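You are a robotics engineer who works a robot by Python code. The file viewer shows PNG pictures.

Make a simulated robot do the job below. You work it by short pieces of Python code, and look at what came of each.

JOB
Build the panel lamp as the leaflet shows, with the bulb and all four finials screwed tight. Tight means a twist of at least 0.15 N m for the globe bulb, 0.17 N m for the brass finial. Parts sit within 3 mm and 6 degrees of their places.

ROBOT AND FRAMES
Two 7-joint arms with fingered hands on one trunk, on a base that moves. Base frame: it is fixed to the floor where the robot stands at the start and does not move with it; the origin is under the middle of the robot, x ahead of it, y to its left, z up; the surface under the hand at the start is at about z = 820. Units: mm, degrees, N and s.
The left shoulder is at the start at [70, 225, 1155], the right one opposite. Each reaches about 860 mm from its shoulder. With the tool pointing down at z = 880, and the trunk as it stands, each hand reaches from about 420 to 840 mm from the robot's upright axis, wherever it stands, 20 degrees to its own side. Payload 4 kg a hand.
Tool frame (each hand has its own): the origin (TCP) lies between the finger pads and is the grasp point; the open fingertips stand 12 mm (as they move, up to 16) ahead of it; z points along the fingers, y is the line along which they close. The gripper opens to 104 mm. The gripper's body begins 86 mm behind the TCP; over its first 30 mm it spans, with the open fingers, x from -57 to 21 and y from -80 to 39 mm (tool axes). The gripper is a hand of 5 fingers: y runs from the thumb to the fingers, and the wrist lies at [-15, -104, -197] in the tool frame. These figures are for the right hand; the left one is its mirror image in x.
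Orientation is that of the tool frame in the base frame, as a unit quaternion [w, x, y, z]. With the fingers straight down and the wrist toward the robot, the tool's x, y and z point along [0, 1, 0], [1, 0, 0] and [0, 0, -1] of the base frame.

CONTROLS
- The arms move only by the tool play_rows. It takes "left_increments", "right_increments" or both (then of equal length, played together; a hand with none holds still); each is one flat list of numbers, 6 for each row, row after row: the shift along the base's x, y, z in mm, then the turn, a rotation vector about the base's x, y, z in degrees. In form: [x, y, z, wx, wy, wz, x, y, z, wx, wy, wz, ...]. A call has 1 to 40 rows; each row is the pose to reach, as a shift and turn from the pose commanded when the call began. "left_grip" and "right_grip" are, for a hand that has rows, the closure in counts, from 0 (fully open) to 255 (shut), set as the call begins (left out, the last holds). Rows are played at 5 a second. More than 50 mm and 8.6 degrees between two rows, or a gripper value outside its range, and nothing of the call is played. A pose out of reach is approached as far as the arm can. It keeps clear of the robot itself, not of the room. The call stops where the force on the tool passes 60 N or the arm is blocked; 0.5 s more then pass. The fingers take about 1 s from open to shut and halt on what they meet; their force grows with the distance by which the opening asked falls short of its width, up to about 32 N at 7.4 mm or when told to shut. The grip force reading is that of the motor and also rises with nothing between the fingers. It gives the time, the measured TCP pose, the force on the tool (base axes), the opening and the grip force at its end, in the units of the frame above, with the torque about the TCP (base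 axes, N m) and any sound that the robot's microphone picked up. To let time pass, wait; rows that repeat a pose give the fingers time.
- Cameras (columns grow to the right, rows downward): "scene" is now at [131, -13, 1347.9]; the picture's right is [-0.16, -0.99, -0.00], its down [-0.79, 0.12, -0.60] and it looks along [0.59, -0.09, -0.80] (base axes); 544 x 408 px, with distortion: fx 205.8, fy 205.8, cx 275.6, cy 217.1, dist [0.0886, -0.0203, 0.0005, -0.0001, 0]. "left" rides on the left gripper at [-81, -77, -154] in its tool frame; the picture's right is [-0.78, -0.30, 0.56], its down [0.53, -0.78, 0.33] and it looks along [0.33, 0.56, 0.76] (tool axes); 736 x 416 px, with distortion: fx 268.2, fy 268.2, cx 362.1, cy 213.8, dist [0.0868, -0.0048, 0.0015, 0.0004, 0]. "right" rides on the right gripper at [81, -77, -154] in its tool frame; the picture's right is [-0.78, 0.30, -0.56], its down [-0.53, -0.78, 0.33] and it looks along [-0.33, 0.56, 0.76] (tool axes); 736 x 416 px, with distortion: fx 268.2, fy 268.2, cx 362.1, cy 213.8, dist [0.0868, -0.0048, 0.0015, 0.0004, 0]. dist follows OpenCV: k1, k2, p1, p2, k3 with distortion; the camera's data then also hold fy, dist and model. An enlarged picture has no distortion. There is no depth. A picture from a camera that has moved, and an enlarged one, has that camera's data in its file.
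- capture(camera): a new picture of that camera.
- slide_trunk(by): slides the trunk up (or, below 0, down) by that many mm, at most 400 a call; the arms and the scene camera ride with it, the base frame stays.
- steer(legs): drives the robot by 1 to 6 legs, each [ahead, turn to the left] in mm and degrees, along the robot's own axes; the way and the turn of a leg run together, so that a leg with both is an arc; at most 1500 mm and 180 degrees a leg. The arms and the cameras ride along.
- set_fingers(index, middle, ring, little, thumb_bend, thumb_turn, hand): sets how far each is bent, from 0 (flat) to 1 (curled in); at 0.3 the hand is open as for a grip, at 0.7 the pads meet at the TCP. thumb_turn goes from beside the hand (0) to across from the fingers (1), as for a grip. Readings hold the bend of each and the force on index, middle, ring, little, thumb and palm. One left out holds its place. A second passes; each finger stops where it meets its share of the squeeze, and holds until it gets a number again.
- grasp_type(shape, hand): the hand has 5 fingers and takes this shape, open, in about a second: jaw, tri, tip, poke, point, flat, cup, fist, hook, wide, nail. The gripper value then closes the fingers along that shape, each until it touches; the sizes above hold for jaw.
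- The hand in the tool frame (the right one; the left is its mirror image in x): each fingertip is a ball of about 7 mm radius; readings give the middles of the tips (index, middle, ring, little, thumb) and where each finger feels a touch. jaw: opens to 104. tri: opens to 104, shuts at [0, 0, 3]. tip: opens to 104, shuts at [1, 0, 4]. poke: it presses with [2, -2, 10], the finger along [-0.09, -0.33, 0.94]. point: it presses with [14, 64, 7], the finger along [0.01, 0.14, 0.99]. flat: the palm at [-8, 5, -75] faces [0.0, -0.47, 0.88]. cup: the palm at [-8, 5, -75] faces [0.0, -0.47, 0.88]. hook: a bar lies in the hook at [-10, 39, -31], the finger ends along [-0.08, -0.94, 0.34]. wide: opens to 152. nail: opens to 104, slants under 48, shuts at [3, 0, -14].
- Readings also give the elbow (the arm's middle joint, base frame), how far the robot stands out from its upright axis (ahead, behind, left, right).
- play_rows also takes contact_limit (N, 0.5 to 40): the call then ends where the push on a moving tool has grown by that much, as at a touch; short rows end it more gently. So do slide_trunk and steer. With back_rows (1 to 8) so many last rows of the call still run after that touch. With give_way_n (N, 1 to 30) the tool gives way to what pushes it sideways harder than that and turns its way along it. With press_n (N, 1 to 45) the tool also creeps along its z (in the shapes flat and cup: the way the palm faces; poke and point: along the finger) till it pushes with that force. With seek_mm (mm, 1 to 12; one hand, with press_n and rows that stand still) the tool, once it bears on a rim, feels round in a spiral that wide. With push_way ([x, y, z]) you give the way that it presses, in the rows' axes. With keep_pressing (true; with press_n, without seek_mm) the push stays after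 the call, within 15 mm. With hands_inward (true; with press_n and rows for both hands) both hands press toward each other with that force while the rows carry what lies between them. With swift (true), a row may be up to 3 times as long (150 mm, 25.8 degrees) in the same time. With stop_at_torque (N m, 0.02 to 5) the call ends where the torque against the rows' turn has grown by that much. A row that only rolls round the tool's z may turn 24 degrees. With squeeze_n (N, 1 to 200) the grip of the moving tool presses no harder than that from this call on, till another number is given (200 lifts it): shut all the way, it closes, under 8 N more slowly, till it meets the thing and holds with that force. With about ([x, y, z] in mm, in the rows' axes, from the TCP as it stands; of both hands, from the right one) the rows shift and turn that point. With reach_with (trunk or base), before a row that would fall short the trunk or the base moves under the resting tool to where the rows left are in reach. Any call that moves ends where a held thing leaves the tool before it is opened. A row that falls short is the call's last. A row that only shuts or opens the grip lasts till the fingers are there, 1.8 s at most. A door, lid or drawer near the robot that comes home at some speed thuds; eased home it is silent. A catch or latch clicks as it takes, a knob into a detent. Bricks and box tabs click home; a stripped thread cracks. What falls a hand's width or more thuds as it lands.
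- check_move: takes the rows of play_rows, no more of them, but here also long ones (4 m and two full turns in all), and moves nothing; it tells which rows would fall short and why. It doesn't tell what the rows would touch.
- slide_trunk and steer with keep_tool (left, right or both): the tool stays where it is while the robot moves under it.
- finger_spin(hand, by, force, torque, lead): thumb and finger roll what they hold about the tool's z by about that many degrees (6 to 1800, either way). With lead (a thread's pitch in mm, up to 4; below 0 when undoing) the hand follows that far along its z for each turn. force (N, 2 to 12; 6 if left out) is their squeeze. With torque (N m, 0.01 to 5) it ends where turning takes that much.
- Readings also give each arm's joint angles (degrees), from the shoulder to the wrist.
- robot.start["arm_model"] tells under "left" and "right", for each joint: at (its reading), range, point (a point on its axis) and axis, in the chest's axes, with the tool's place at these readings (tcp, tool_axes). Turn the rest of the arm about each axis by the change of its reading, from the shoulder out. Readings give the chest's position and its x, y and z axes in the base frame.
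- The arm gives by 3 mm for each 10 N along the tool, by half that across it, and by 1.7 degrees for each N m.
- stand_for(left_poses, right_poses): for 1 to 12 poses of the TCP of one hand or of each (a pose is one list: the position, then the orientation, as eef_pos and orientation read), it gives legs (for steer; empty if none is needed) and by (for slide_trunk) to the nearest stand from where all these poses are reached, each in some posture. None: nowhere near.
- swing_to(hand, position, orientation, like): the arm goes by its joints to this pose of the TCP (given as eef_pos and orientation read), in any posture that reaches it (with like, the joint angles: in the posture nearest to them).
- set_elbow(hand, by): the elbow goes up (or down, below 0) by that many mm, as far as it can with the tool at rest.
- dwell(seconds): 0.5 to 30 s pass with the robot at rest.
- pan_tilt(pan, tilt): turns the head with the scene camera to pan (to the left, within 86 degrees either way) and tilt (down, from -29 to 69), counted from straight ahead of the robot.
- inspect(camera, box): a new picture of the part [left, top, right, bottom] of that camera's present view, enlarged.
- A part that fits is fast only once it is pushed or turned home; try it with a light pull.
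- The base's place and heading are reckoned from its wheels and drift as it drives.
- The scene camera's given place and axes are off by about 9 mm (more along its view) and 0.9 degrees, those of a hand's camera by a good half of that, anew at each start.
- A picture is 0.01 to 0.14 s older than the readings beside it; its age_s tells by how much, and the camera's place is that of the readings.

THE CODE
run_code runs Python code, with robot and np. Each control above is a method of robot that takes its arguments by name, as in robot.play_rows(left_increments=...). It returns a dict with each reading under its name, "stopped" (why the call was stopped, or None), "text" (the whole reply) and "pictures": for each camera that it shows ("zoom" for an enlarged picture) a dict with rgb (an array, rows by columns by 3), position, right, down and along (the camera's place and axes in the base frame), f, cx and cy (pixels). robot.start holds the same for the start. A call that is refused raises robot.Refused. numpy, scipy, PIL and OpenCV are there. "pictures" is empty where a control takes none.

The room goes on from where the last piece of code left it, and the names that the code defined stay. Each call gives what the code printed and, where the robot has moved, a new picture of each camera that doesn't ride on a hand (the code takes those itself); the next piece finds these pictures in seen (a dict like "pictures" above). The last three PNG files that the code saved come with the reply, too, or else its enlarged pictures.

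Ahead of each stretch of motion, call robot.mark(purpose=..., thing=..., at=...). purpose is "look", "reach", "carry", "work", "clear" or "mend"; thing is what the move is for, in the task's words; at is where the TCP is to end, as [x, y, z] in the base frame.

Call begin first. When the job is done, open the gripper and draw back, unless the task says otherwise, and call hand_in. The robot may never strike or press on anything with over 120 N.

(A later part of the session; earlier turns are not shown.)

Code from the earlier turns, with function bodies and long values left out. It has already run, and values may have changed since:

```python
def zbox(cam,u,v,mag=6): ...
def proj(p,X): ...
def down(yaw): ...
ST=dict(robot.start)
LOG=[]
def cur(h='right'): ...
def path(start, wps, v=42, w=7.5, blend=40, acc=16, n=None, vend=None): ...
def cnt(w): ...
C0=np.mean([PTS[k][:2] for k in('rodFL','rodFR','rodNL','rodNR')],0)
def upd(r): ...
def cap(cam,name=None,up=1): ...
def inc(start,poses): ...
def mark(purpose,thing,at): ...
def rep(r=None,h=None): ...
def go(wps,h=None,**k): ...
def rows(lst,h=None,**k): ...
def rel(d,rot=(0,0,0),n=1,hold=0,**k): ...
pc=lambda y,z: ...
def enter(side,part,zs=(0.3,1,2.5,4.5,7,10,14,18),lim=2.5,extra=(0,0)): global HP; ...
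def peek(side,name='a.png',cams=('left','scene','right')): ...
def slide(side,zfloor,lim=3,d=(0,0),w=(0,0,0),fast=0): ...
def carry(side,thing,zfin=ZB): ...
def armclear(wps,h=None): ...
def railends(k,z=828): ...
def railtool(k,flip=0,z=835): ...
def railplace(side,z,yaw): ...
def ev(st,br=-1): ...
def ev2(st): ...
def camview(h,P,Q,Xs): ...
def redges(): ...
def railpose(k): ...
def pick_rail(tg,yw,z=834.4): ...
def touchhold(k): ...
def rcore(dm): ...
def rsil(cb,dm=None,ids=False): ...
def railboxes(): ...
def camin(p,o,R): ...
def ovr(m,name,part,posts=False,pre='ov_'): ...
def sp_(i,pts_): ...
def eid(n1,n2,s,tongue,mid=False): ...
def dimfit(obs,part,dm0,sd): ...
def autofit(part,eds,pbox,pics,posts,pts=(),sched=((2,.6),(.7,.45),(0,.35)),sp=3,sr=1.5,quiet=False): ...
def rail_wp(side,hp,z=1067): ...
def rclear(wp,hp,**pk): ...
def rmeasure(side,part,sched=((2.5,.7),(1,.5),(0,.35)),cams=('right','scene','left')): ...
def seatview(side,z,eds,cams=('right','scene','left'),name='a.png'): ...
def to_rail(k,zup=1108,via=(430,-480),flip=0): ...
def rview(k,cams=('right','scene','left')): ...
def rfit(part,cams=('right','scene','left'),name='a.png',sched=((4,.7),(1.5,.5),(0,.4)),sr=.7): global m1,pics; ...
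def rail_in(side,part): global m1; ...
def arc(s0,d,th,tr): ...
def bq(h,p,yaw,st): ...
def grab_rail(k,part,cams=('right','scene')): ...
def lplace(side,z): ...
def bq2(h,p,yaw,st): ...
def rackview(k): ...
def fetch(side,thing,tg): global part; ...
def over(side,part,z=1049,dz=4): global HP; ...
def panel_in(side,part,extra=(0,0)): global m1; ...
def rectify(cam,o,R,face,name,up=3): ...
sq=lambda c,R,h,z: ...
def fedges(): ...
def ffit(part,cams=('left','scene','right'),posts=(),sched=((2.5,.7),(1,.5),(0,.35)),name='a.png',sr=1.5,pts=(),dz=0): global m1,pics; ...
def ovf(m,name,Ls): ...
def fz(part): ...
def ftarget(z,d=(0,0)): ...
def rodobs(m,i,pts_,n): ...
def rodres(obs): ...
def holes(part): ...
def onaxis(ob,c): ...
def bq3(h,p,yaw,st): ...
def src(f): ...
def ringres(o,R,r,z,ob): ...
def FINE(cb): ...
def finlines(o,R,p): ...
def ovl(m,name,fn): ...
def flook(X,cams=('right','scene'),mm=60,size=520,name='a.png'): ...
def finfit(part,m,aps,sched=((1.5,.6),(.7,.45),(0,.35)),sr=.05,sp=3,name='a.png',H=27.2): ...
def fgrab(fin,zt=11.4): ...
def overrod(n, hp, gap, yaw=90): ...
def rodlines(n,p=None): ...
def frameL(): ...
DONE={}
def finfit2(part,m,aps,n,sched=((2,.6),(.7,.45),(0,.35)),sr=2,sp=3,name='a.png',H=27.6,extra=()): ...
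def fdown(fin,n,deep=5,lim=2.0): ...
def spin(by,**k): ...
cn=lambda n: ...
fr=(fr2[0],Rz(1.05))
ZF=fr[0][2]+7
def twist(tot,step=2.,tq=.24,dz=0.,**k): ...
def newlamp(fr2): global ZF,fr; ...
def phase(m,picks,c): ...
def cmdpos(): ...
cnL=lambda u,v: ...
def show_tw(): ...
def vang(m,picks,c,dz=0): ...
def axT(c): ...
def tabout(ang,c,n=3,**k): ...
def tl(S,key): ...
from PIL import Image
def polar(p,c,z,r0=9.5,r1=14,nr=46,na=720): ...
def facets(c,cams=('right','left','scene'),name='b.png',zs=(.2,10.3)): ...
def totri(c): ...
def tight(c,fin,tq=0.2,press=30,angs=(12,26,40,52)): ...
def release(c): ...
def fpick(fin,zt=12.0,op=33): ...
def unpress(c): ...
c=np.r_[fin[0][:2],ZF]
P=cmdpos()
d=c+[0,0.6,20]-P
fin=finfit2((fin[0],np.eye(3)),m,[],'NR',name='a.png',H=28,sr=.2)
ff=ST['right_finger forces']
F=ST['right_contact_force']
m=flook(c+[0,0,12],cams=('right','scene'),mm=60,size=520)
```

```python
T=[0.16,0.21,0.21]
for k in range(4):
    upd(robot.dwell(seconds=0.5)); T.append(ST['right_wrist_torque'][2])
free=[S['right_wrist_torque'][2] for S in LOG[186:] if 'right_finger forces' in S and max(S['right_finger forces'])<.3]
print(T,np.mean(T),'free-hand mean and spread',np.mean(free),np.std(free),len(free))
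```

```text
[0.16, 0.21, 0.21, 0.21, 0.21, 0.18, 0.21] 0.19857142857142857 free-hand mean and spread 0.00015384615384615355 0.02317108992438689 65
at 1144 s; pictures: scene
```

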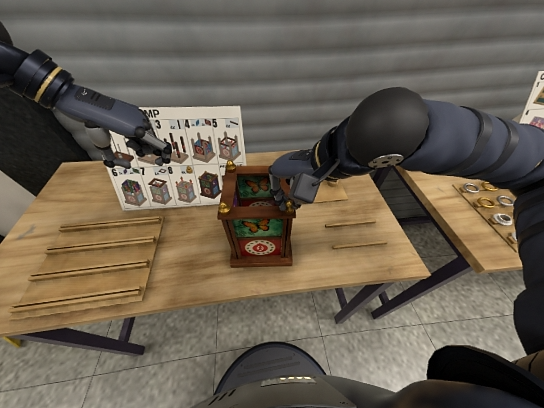

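```python
unpress(c); release(c); DONE['NR']=c.copy()
c=DONE.pop('FL'); print(c)
mark('reach','brass finial',c+[0,0,20])
P=cmdpos()
go([(P+[10,8,14],down(42)),(c+[-14,-10,60],down(82)),(c+[0,0,46],down(88))],base=(P,cur('right')[1]),blend=15)
rows([[0,0,z] for z in(-2,-8,-16,-22,-26,-26)],grip=cnt(30))
m=flook(c+[0,0,13],cams=('left','right','scene'),mm=60,size=520,name='a.png')
fin=finfit2((c,np.eye(3)),m,[],'FL',name='a.png',H=28,sr=.2); print(cmdpos()-c)
facets(np.r_[fin[0]],cams=('right','scene'))
```

```text
[-0.1  1.1 15.1]
   yaw 36.25025724440545 pos [ 333.49 -320.39 1071.9 ] Tz 0.12 F [0.3, 2.2, 2.9] ff [10.8, 12.7, 0.1, 0.0, 16.0, 0.0] 
   tips [[9.1, 2.1, 2.6], [-9.2, 12.4, 3.8], [-10.0, -13.3, 1.4]] touch [[6.1, 3.3, 9.1], [-6.0, 8.6, 9.4], None, None, [-6.9, -9.1, 0.8]] stop None
t=1147.1 stop=None pos=[ 333.34 -324.59 1102.3 ] ypr=[36.1  -0.21 -0.15] F=[0.2, 0.3, 0.4] T=[-0.01, 0.0, 0.0] open=52.1 gf=0.1 ff=[0.0, 0.0, 0.0, 0.0, 0.1, 0.1] q=[85, 45, -61, 137, 76, -88, 52] chest=1201.0
   > right joints allow a turn about the tool's z of: [160.0, -220.0]
[ 479.74 -214.3  1053.55]
t=1149.6 stop=None pos=[ 480.35 -213.11 1100.8 ] ypr=[87.72  0.    0.11] F=[0.8, 0.4, 0.8] T=[0.01, -0.02, 0.0] open=52.1 gf=0.0 ff=[0.0, 0.1, 0.0, 0.0, 0.0, 0.0] q=[83, 18, -61, 81, 96, -82, -26] chest=1201.0
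   > right joints allow a turn about the tool's z of: [190.0, -70.0]
t=1151.1 stop=None pos=[ 479.65 -213.4  1073.7 ] ypr=[87.72  0.    0.  ] F=[-0.3, -0.3, -0.2] T=[0.04, 0.02, -0.01] open=30.5 gf=0.1 ff=[0.1, 0.0, 0.0, 0.0, 0.0, 0.0] q=[80, 18, -63, 82, 94, -80, -27] chest=1203.7
   > right joints allow a turn about the tool's z of: [190.0, -70.0]
lamp [ 406.22 -268.89] -7.89 posts {'FL': [-0.0, -0.0, -0.0], 'FR': [0.0, 0.0, -0.0], 'NL': [-0.0, -0.0, 0.0], 'NR': [-0.0, -0.0, -0.0]} 
 views [('left', [-0.68, 1.2, -1.63, 0.02, 0.05, -0.02]), ('right', [-0.14, 0.49, 0.12, 0.0, -0.01, 0.03]), ('scene', [0.21, -0.11, 0.1, -0.0, -0.0, 0.0])]
 edges {('left', 'part'): (27, 0.15), ('left', 'lamp'): (409, 0.05), ('right', 'part'): (83, 0.11), ('right', 'lamp'): (113, 0.07), ('scene', 'part'): (33, 0.2), ('scene', 'lamp'): (544, 0.12)}
finial [ 479.83 -213.84 1053.89] from rod tip [ 0.09 -0.13 -7.11] tilt [-0. -0.] in tool [-0.59  0.41 20.38] TCP [ 479.24 -214.23 1074.27]
[-0.02 -0.43 19.57]
at 1151 s; pictures: scene, a.png, ov_a.png, b.png
```

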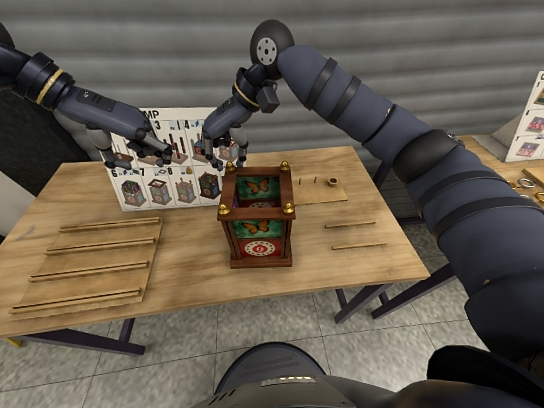

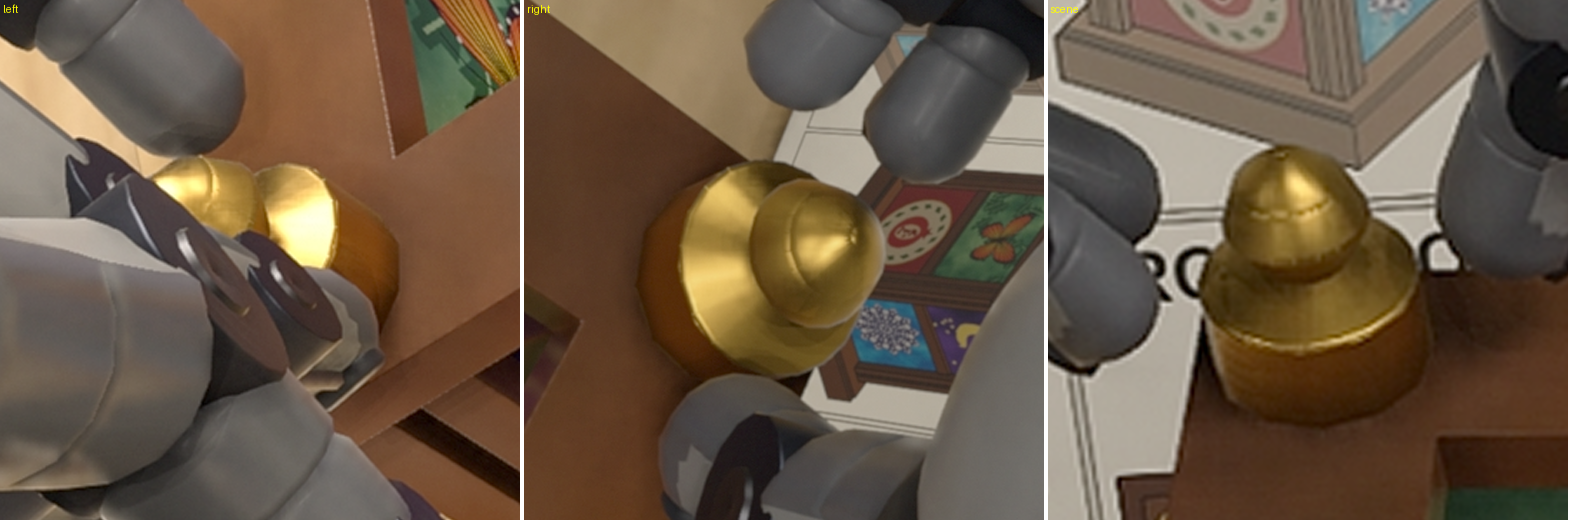

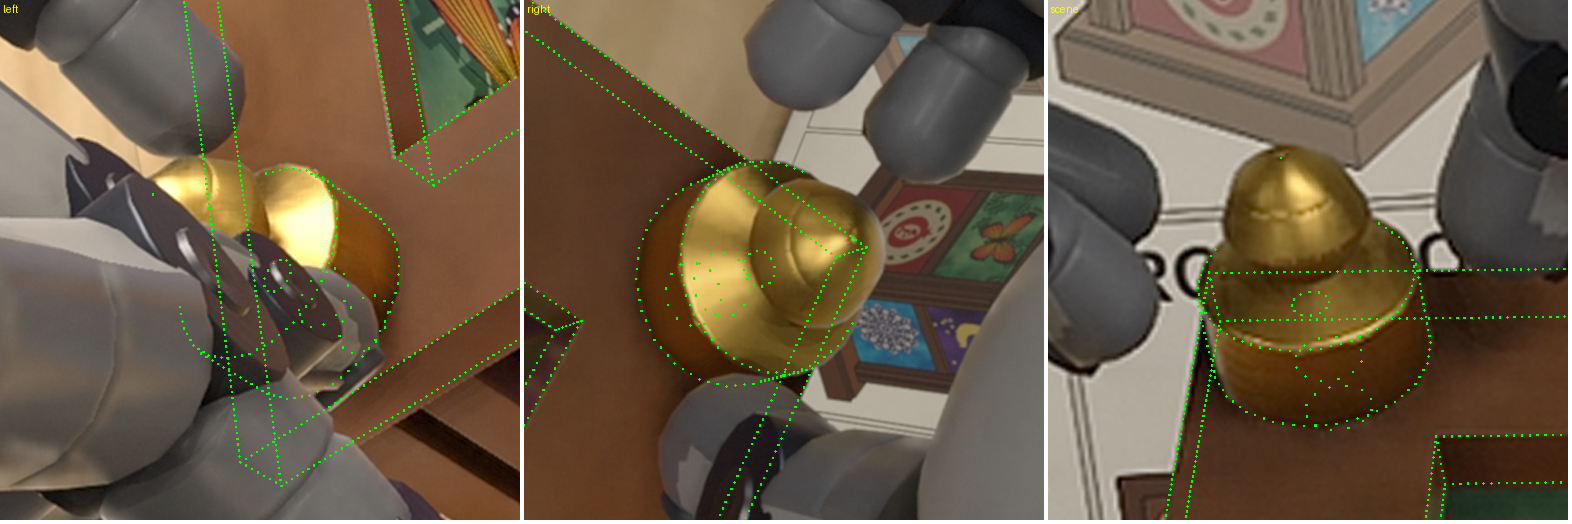

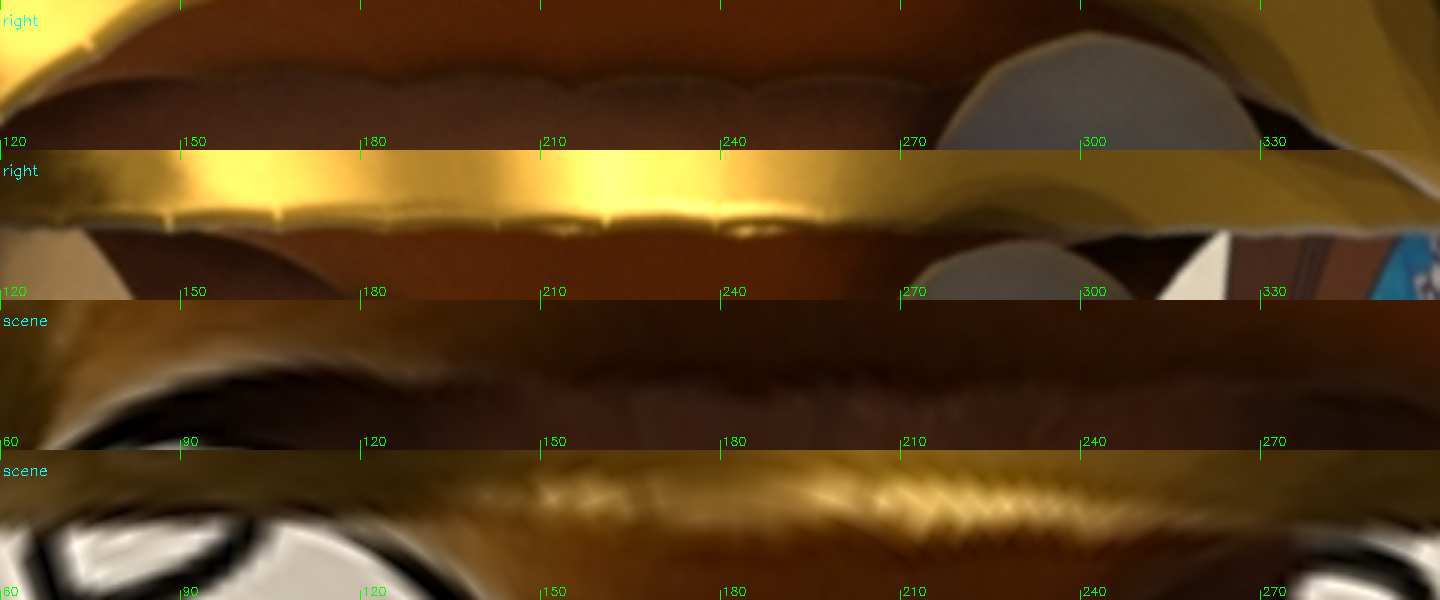

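```python
c=np.r_[fin[0][:2],ZF]
mark('work','brass finial',c+[0,0,18])
rows([[0,0,0]]*2,grip=255,squeeze_n=13); show_tw()
rows([[.4,0.8,0]]*4,press_n=32,keep_pressing=True); show_tw()
ff=ST['right_finger forces']; F=ST['right_contact_force']
if min(ff[0],ff[1],ff[4])>6 and np.hypot(*F[:2])<7:
    r=rows([[0,0,0,0,0,-a] for a in (12,26,40,50)],press_n=32,stop_at_torque=0.22); show_tw(); print(cmdpos()-c,cur('right')[0]-c, axT(c))
m=flook(c+[0,0,12],cams=('right','scene'),mm=60,size=520)
facets(np.r_[fin[0]],cams=('right','scene'))
```

```text
t=1152.8 stop=None pos=[ 479.85 -213.5  1073.7 ] ypr=[87.72  0.11 -0.  ] F=[-0.7, -1.1, 0.4] T=[0.0, -0.02, 0.01] open=11.2 gf=8.5 ff=[3.0, 5.5, 0.0, 0.1, 8.4, 0.0] q=[80, 19, -63, 82, 94, -79, -27] chest=1203.7
   > right joints allow a turn about the tool's z of: [190.0, -70.0]
   yaw 87.72495702471899 pos [ 479.85 -213.5  1073.7 ] Tz 0.01 F [-0.7, -1.1, 0.4] ff [3.0, 5.5, 0.0, 0.1, 8.4, 0.0] 
   tips [[9.2, 9.6, 3.2], [-9.1, 13.5, 3.7], [-0.3, -13.3, 3.0]] touch [[5.9, 6.2, 2.3], [-4.9, 10.5, 10.7], None, None, [0.4, -8.2, 2.0]] stop None
t=1154.1 stop=None pos=[ 478.27 -211.28 1072.  ] ypr=[87.5   1.13 -0.49] F=[2.6, -1.7, 30.0] T=[0.16, 0.08, -0.03] open=11.2 gf=13.0 ff=[22.2, 10.6, 0.1, 0.0, 18.7, 0.1] q=[79, 19, -62, 83, 94, -78, -28] chest=1203.8
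   > right joints allow a turn about the tool's z of: [200.0, -80.0]
   yaw 87.49582553755968 pos [ 478.27 -211.28 1072.  ] Tz -0.03 F [2.6, -1.7, 30.0] ff [22.2, 10.6, 0.1, 0.0, 18.7, 0.1] 
   tips [[7.7, 7.3, 2.4], [-9.5, 10.9, 2.6], [0.5, -13.5, 2.4]] touch [[7.6, 6.1, 6.6], [-6.2, 7.9, 10.1], None, None, [-0.3, -11.2, 3.2]] stop None
t=1156.0 stop=stopped in row 4 (right hand): the torque grew by the amount asked; the commanded pose is now the measured one pos=[ 480.16 -212.4  1071.7 ] ypr=[40.3   1.84 -1.75] F=[0.2, -3.5, 5.1] T=[-0.01, -0.07, 0.05] open=9.1 gf=13.0 ff=[6.6, 8.2, 0.1, 0.0, 17.7, 0.0] q=[80, 22, -68, 102, 62, -77, 34] chest=1203.2
   > right joints allow a turn about the tool's z of: [150.0, -130.0]
   > stopped in row 4 (right hand): the torque grew by the amount asked; the commanded pose is now the measured one
   yaw 40.29899259022571 pos [ 480.16 -212.4  1071.7 ] Tz 0.05 F [0.2, -3.5, 5.1] ff [6.6, 8.2, 0.1, 0.0, 17.7, 0.0] 
   tips [[8.8, 7.3, 2.1], [-9.5, 10.0, 2.7], [-5.2, -12.4, 2.0]] touch [[5.5, 4.5, 3.4], [-6.4, 8.5, 9.5], None, None, [-4.3, -10.1, 2.9]] stop stopped in row 4 (right hand): the torque grew by the amount asked; the commanded pose is now the measured one
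[ 1.14  4.01 14.97] [ 0.33  1.44 18.15] 0.049
at 1156 s; pictures: scene, a.png, b.png
```

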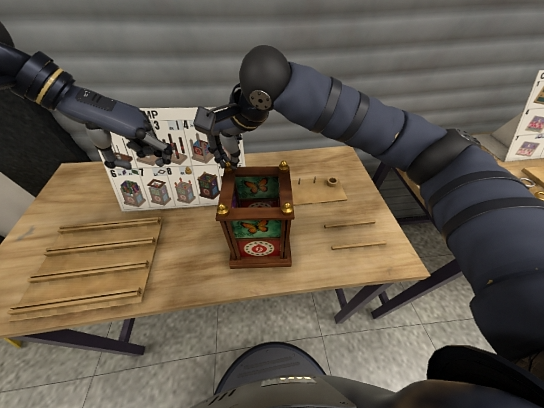

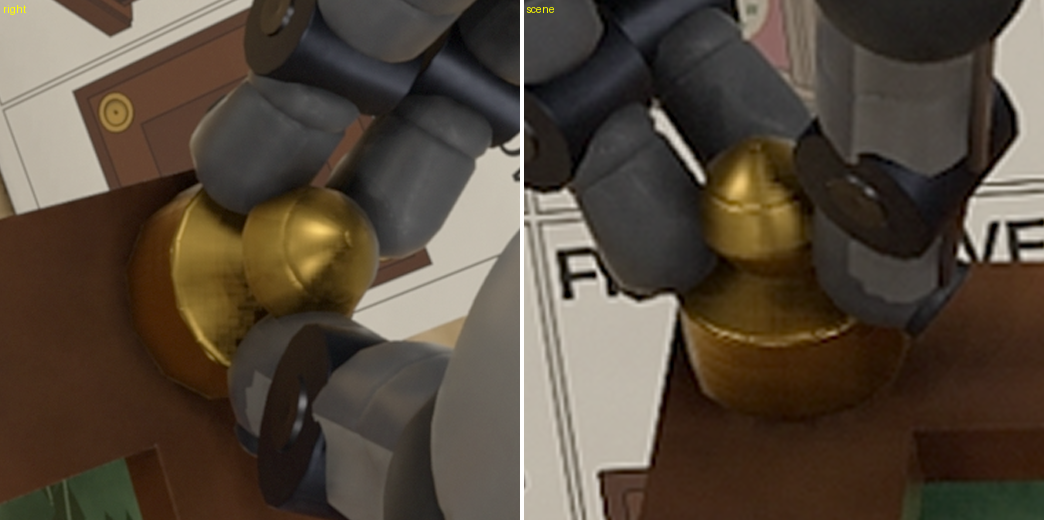

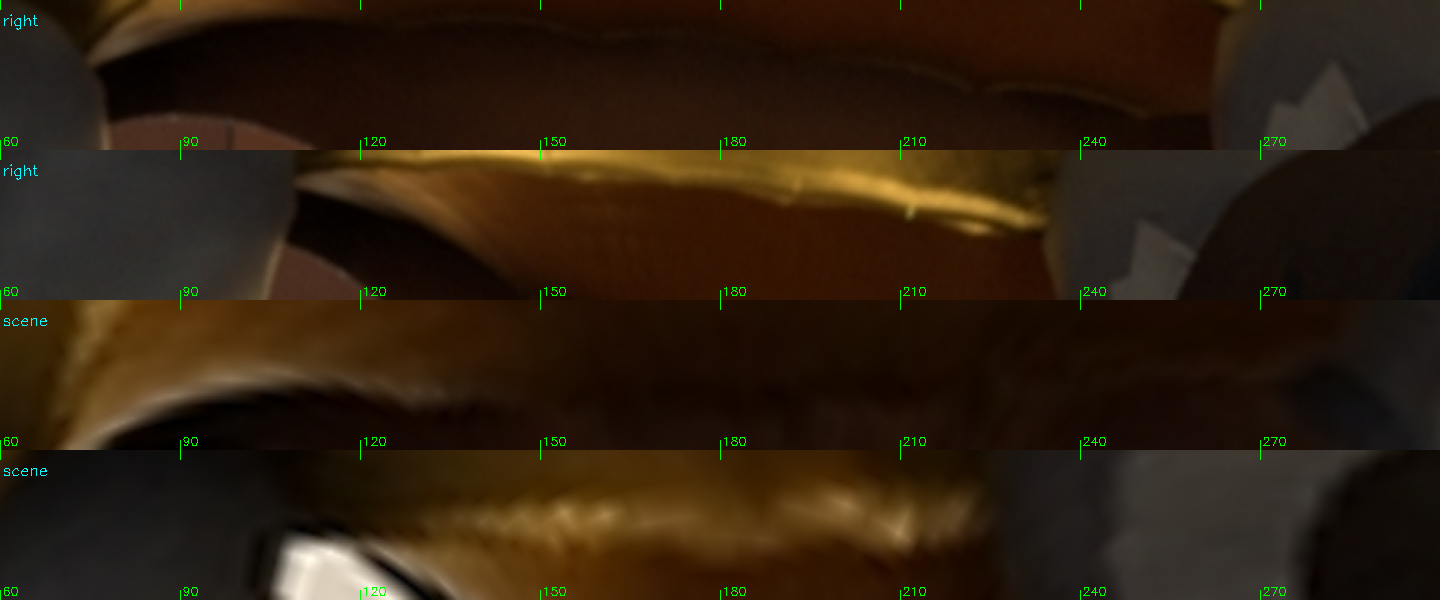

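```python
release(c)
fr2=ffit(fr,name='c.png'); newlamp(fr2)
m=flook(c+[0,0,13],cams=('left','right','scene'),mm=60,size=520,name='a.png')
fin=finfit2((c,np.eye(3)),m,[],'FL',name='a.png',H=28,sr=.2); DONE['FL']=np.r_[fin[0][:2],ZF]
facets(np.r_[fin[0]],cams=('right','scene'))
import os
for f_ in('ov_c.png','a.png'): 
    try: os.remove(f_)
    except Exception as e: print(e)
```

```text
t=1159.3 stop=None pos=[ 481.37 -211.92 1101.4 ] ypr=[40.4   1.72 -1.19] F=[-1.2, -0.2, -0.1] T=[0.02, 0.03, 0.01] open=51.4 gf=0.0 ff=[0.0, 0.1, 0.0, 0.0, 0.0, 0.0] q=[83, 22, -65, 100, 66, -80, 34] chest=1203.9
   > right joints allow a turn about the tool's z of: [150.0, -120.0]
lamp [ 406.22 -268.89] -7.89 posts {'FL': [-0.0, -0.0, -0.0], 'FR': [0.0, 0.0, -0.0], 'NL': [-0.0, -0.0, 0.0], 'NR': [-0.0, -0.0, -0.0]} 
 views [('left', [-0.58, 1.0, -0.52, -0.04, 0.02, 0.03]), ('right', [0.08, -0.08, 0.55, -0.01, -0.01, 0.05]), ('scene', [0.03, -0.06, -0.0, 0.0, -0.0, -0.01])]
 edges {('left', 'part'): (555, 0.05), ('right', 'part'): (216, 0.05), ('scene', 'part'): (809, 0.14)}
frame [ 405.88 -269.85 1046.31] [ 0.03 -0.02 -8.  ] hold [  3.52 -96.45  52.15]
part in lamp [  -0.21   -0.99 1046.31] rot [ 0.04 -0.02 -0.1 ]
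lamp [ 406.18 -268.89] -7.91 posts {'FL': [-0.0, -0.0, -0.0], 'FR': [0.0, 0.0, -0.0], 'NL': [-0.0, -0.0, 0.0], 'NR': [-0.0, -0.0, -0.0]} 
 views [('left', [-0.48, 1.0, -0.33, -0.05, 0.02, 0.01]), ('right', [0.06, -0.08, 0.62, -0.01, -0.0, 0.02]), ('scene', [0.12, -0.06, 0.07, -0.0, -0.0, -0.0])]
 edges {('left', 'part'): (42, 0.12), ('left', 'lamp'): (417, 0.06), ('right', 'part'): (80, 0.12), ('right', 'lamp'): (106, 0.06), ('scene', 'part'): (30, 0.15), ('scene', 'lamp'): (542, 0.13)}
finial [ 479.8  -214.04 1053.7 ] from rod tip [ 0.08 -0.31 -7.3 ] tilt [-0.  0.] in tool [-1.9  -3.76 48.27] TCP [ 480.33 -211.67 1102.09]
at 1159 s; pictures: scene, c.png, ov_a.png, b.png
```

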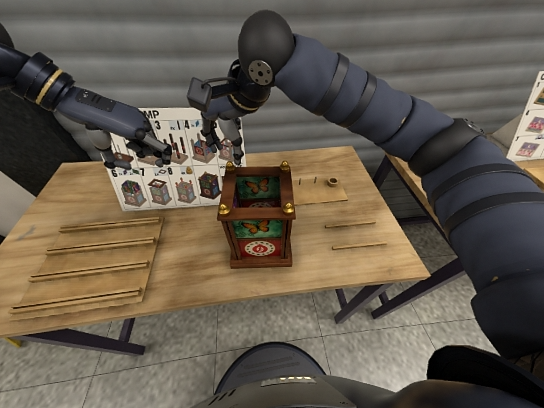

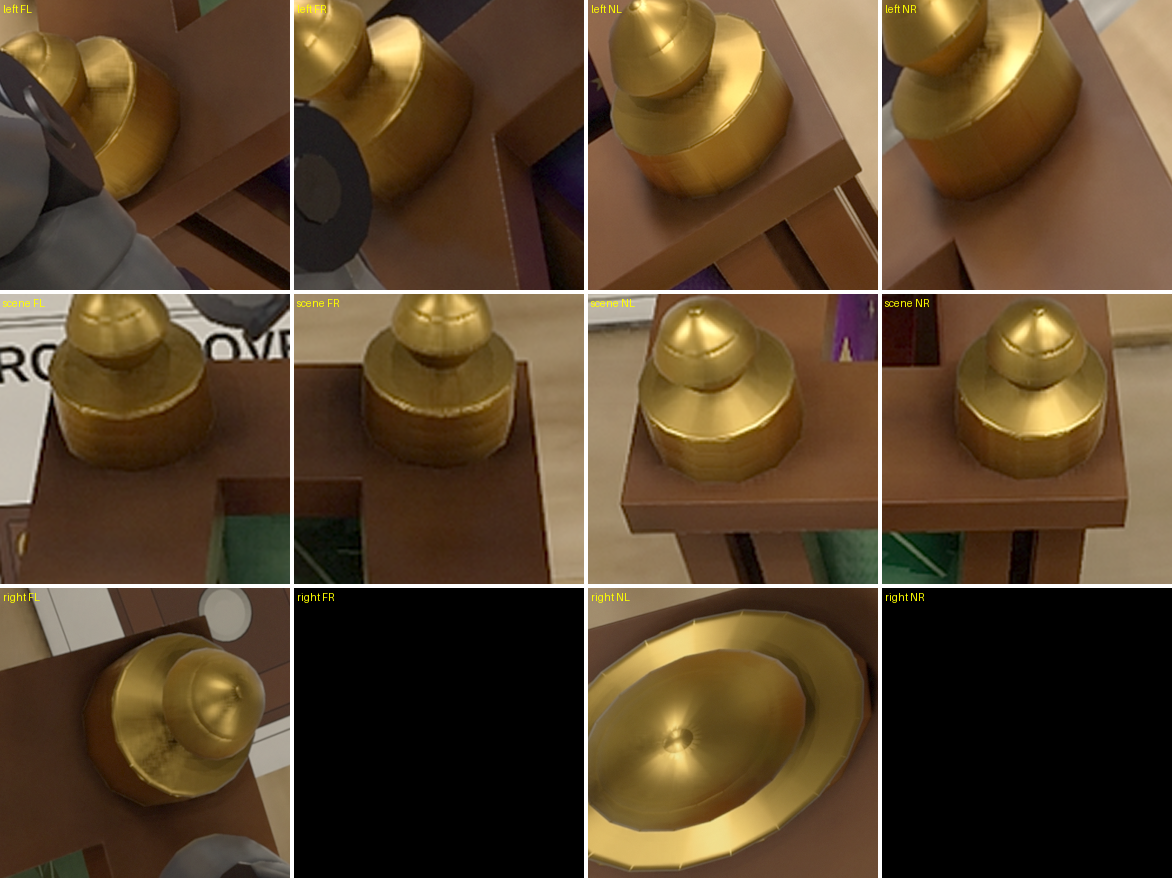

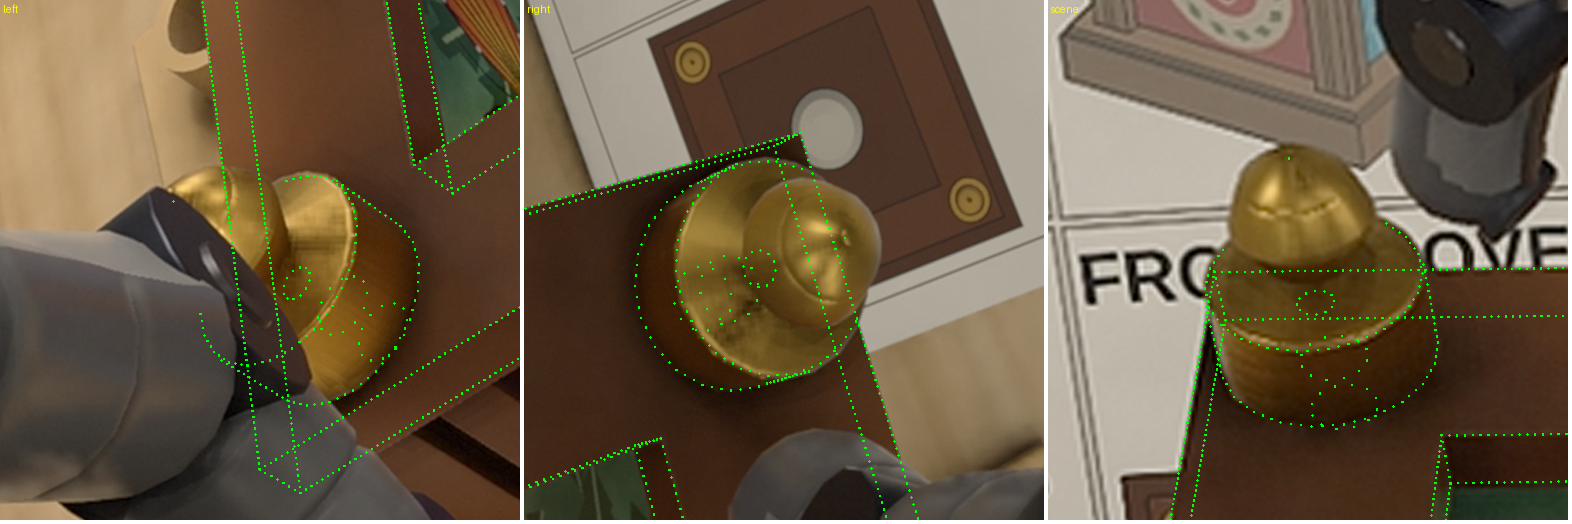

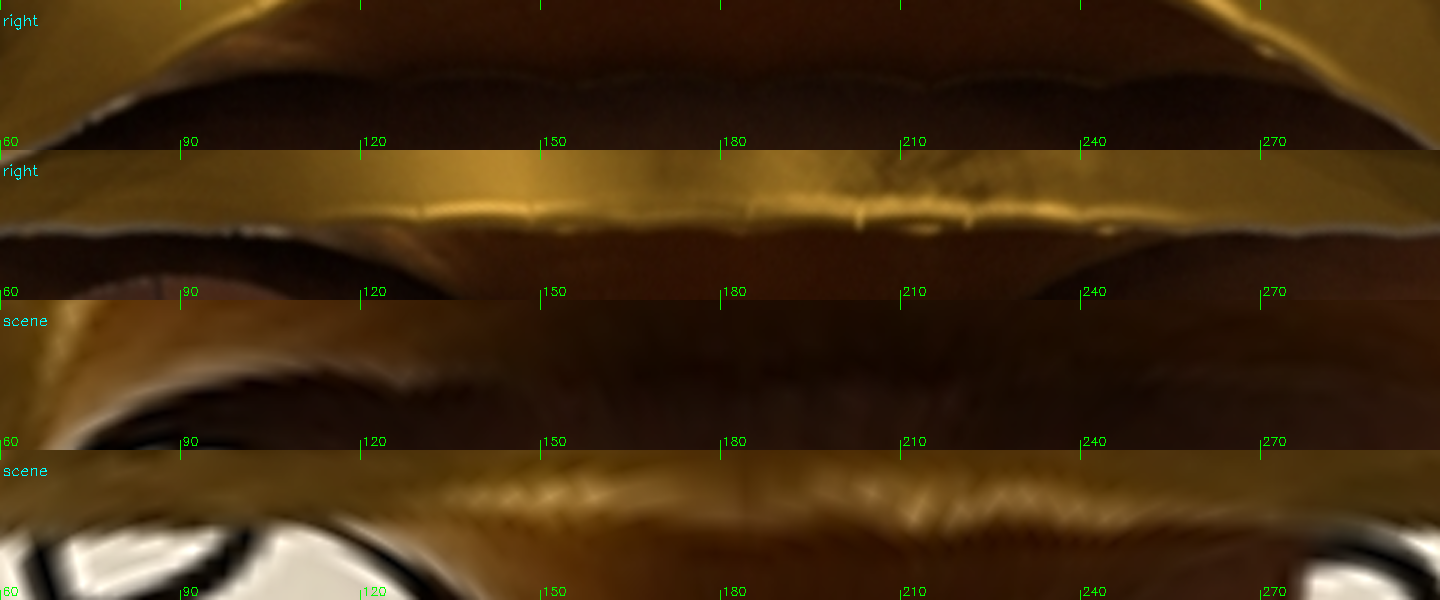

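```python
P,Q=cur('right'); Pl,Ql=cur('left')
wr=[(P+[-2,-12,45],down(42)),(np.array([450,-470,1170.]),down(50))]
wl_=[(Pl+[-20,75,35],Ql)]
N=len(path((P,Q),wr))
a=dict(right_increments=inc((P,Q),path((P,Q),wr)),left_increments=inc((Pl,Ql),path((Pl,Ql),wl_,n=N)))
t=robot.check_move(**a)['text']; print(N,t)
if t.startswith('every row'):
    mark('clear','panel lamp',wr[-1][0])
    r=upd(robot.play_rows(**a,right_grip=0,left_grip=0)); rep(r,'right'); rep(r,'left')
    f=cap('scene'); u,v=proj(f,np.r_[C0,950]); p=zbox('scene',u,v,3.0); Image.fromarray(p['rgb']).resize((1088,816),Image.LANCZOS).save('a.png')
    Image.fromarray(np.vstack([cap('left')['rgb'],cap('right')['rgb']])).save('b.png')
```

```text
10 every row is in reach
left fingertips at the last pose, as now bent (base frame): [[418.0, -1.0, 1156.0], [427.0, 31.0, 1190.0], [443.0, 34.0, 1197.0], [454.0, 35.0, 1204.0], [417.0, 56.0, 1157.0]]
right fingertips at the last pose, as now bent (base frame): [[466.0, -431.0, 1166.0], [480.0, -441.0, 1166.0], [467.0, -481.0, 1226.0], [475.0, -489.0, 1232.0], [431.0, -487.0, 1167.0]]
t=1161.8 stop=None pos=[ 447.81 -473.14 1169.6 ] ypr=[49.92  0.    0.  ] F=[-0.1, 0.3, 0.1] T=[0.0, 0.0, 0.01] open=94.7 gf=0.0 ff=[0.0, 0.1, 0.0, 0.0, 0.0, 0.1] q=[79, 56, -46, 104, 94, -89, -3] chest=1211.2
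   > left joints allow a turn about the tool's z of: [120.0, -230.0]
   > right joints allow a turn about the tool's z of: [190.0, -140.0]
t=1161.8 stop=None pos=[ 420.73   16.31 1141.8 ] ypr=[-89.87   0.11  -0.  ] F=[-0.1, -0.1, 0.1] T=[-0.03, 0.01, 0.02] open=99.0 gf=0.1 ff=[0.1, 0.0, 0.0, 0.0, 0.0, 0.1] q=[85, 60, -60, 95, 120, -92, -48] chest=1211.2
   > left joints allow a turn about the tool's z of: [120.0, -230.0]
   > right joints allow a turn about the tool's z of: [190.0, -140.0]
at 1162 s; pictures: scene, a.png, b.png
```

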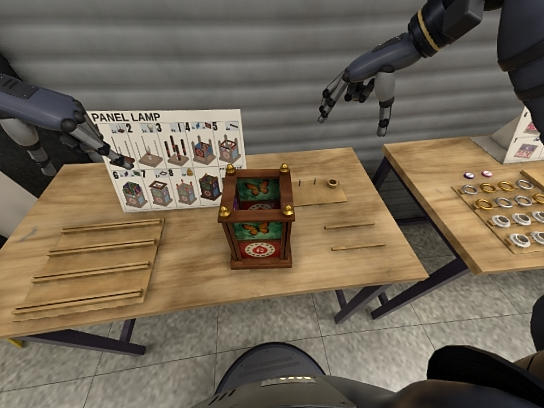

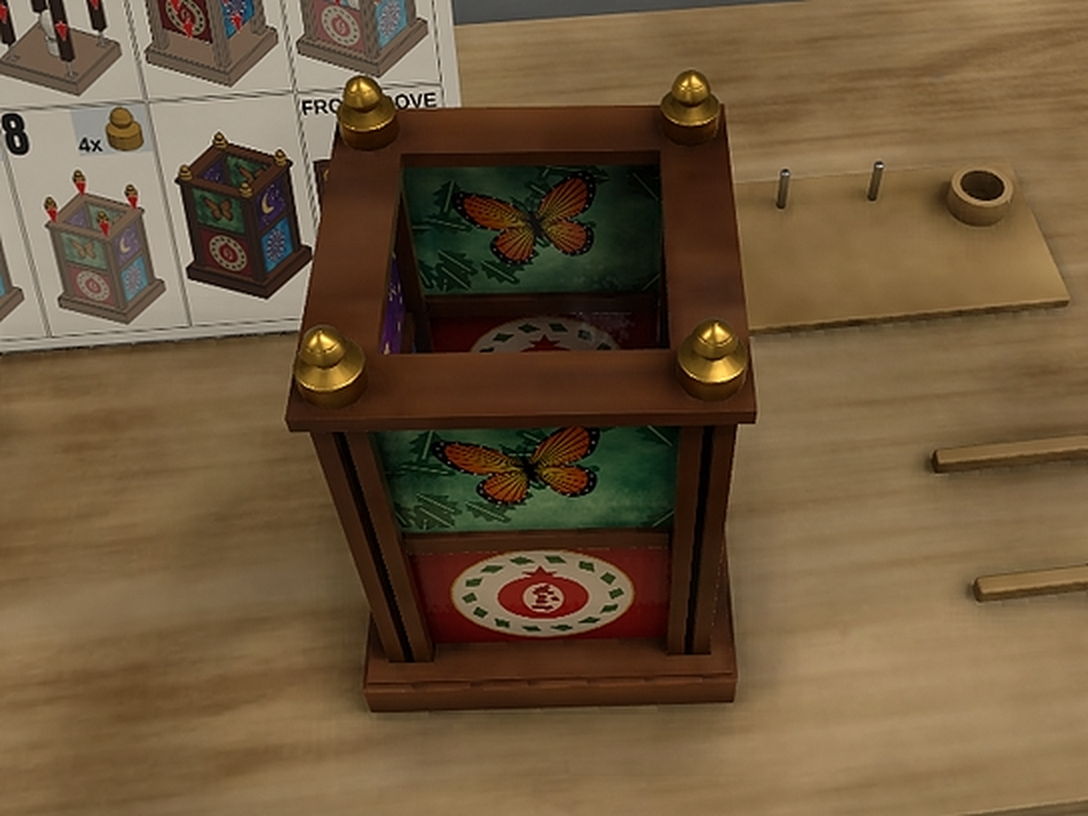

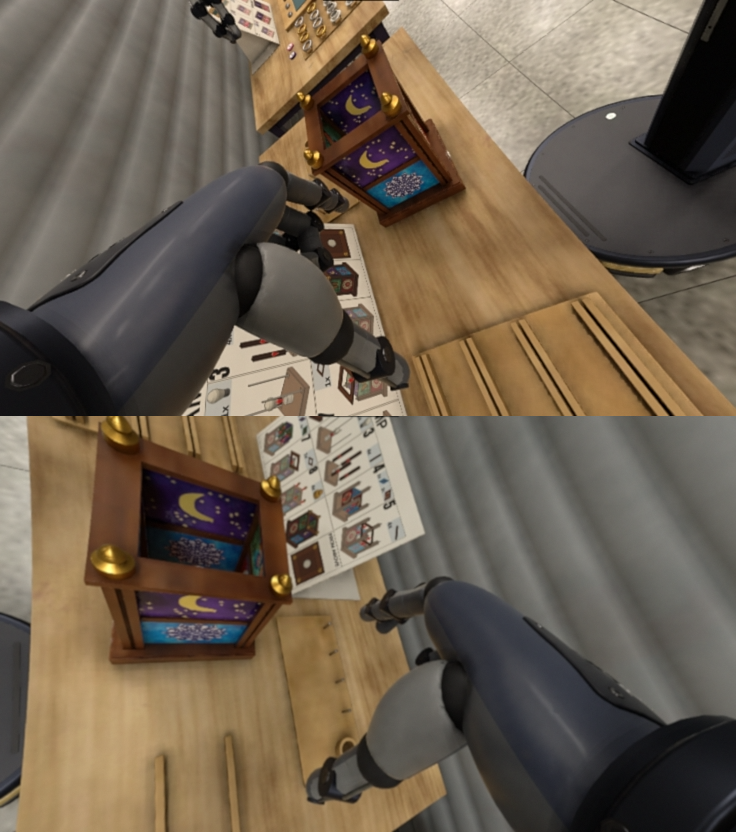

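Request:
hand_in()

```text
Handed in.
```

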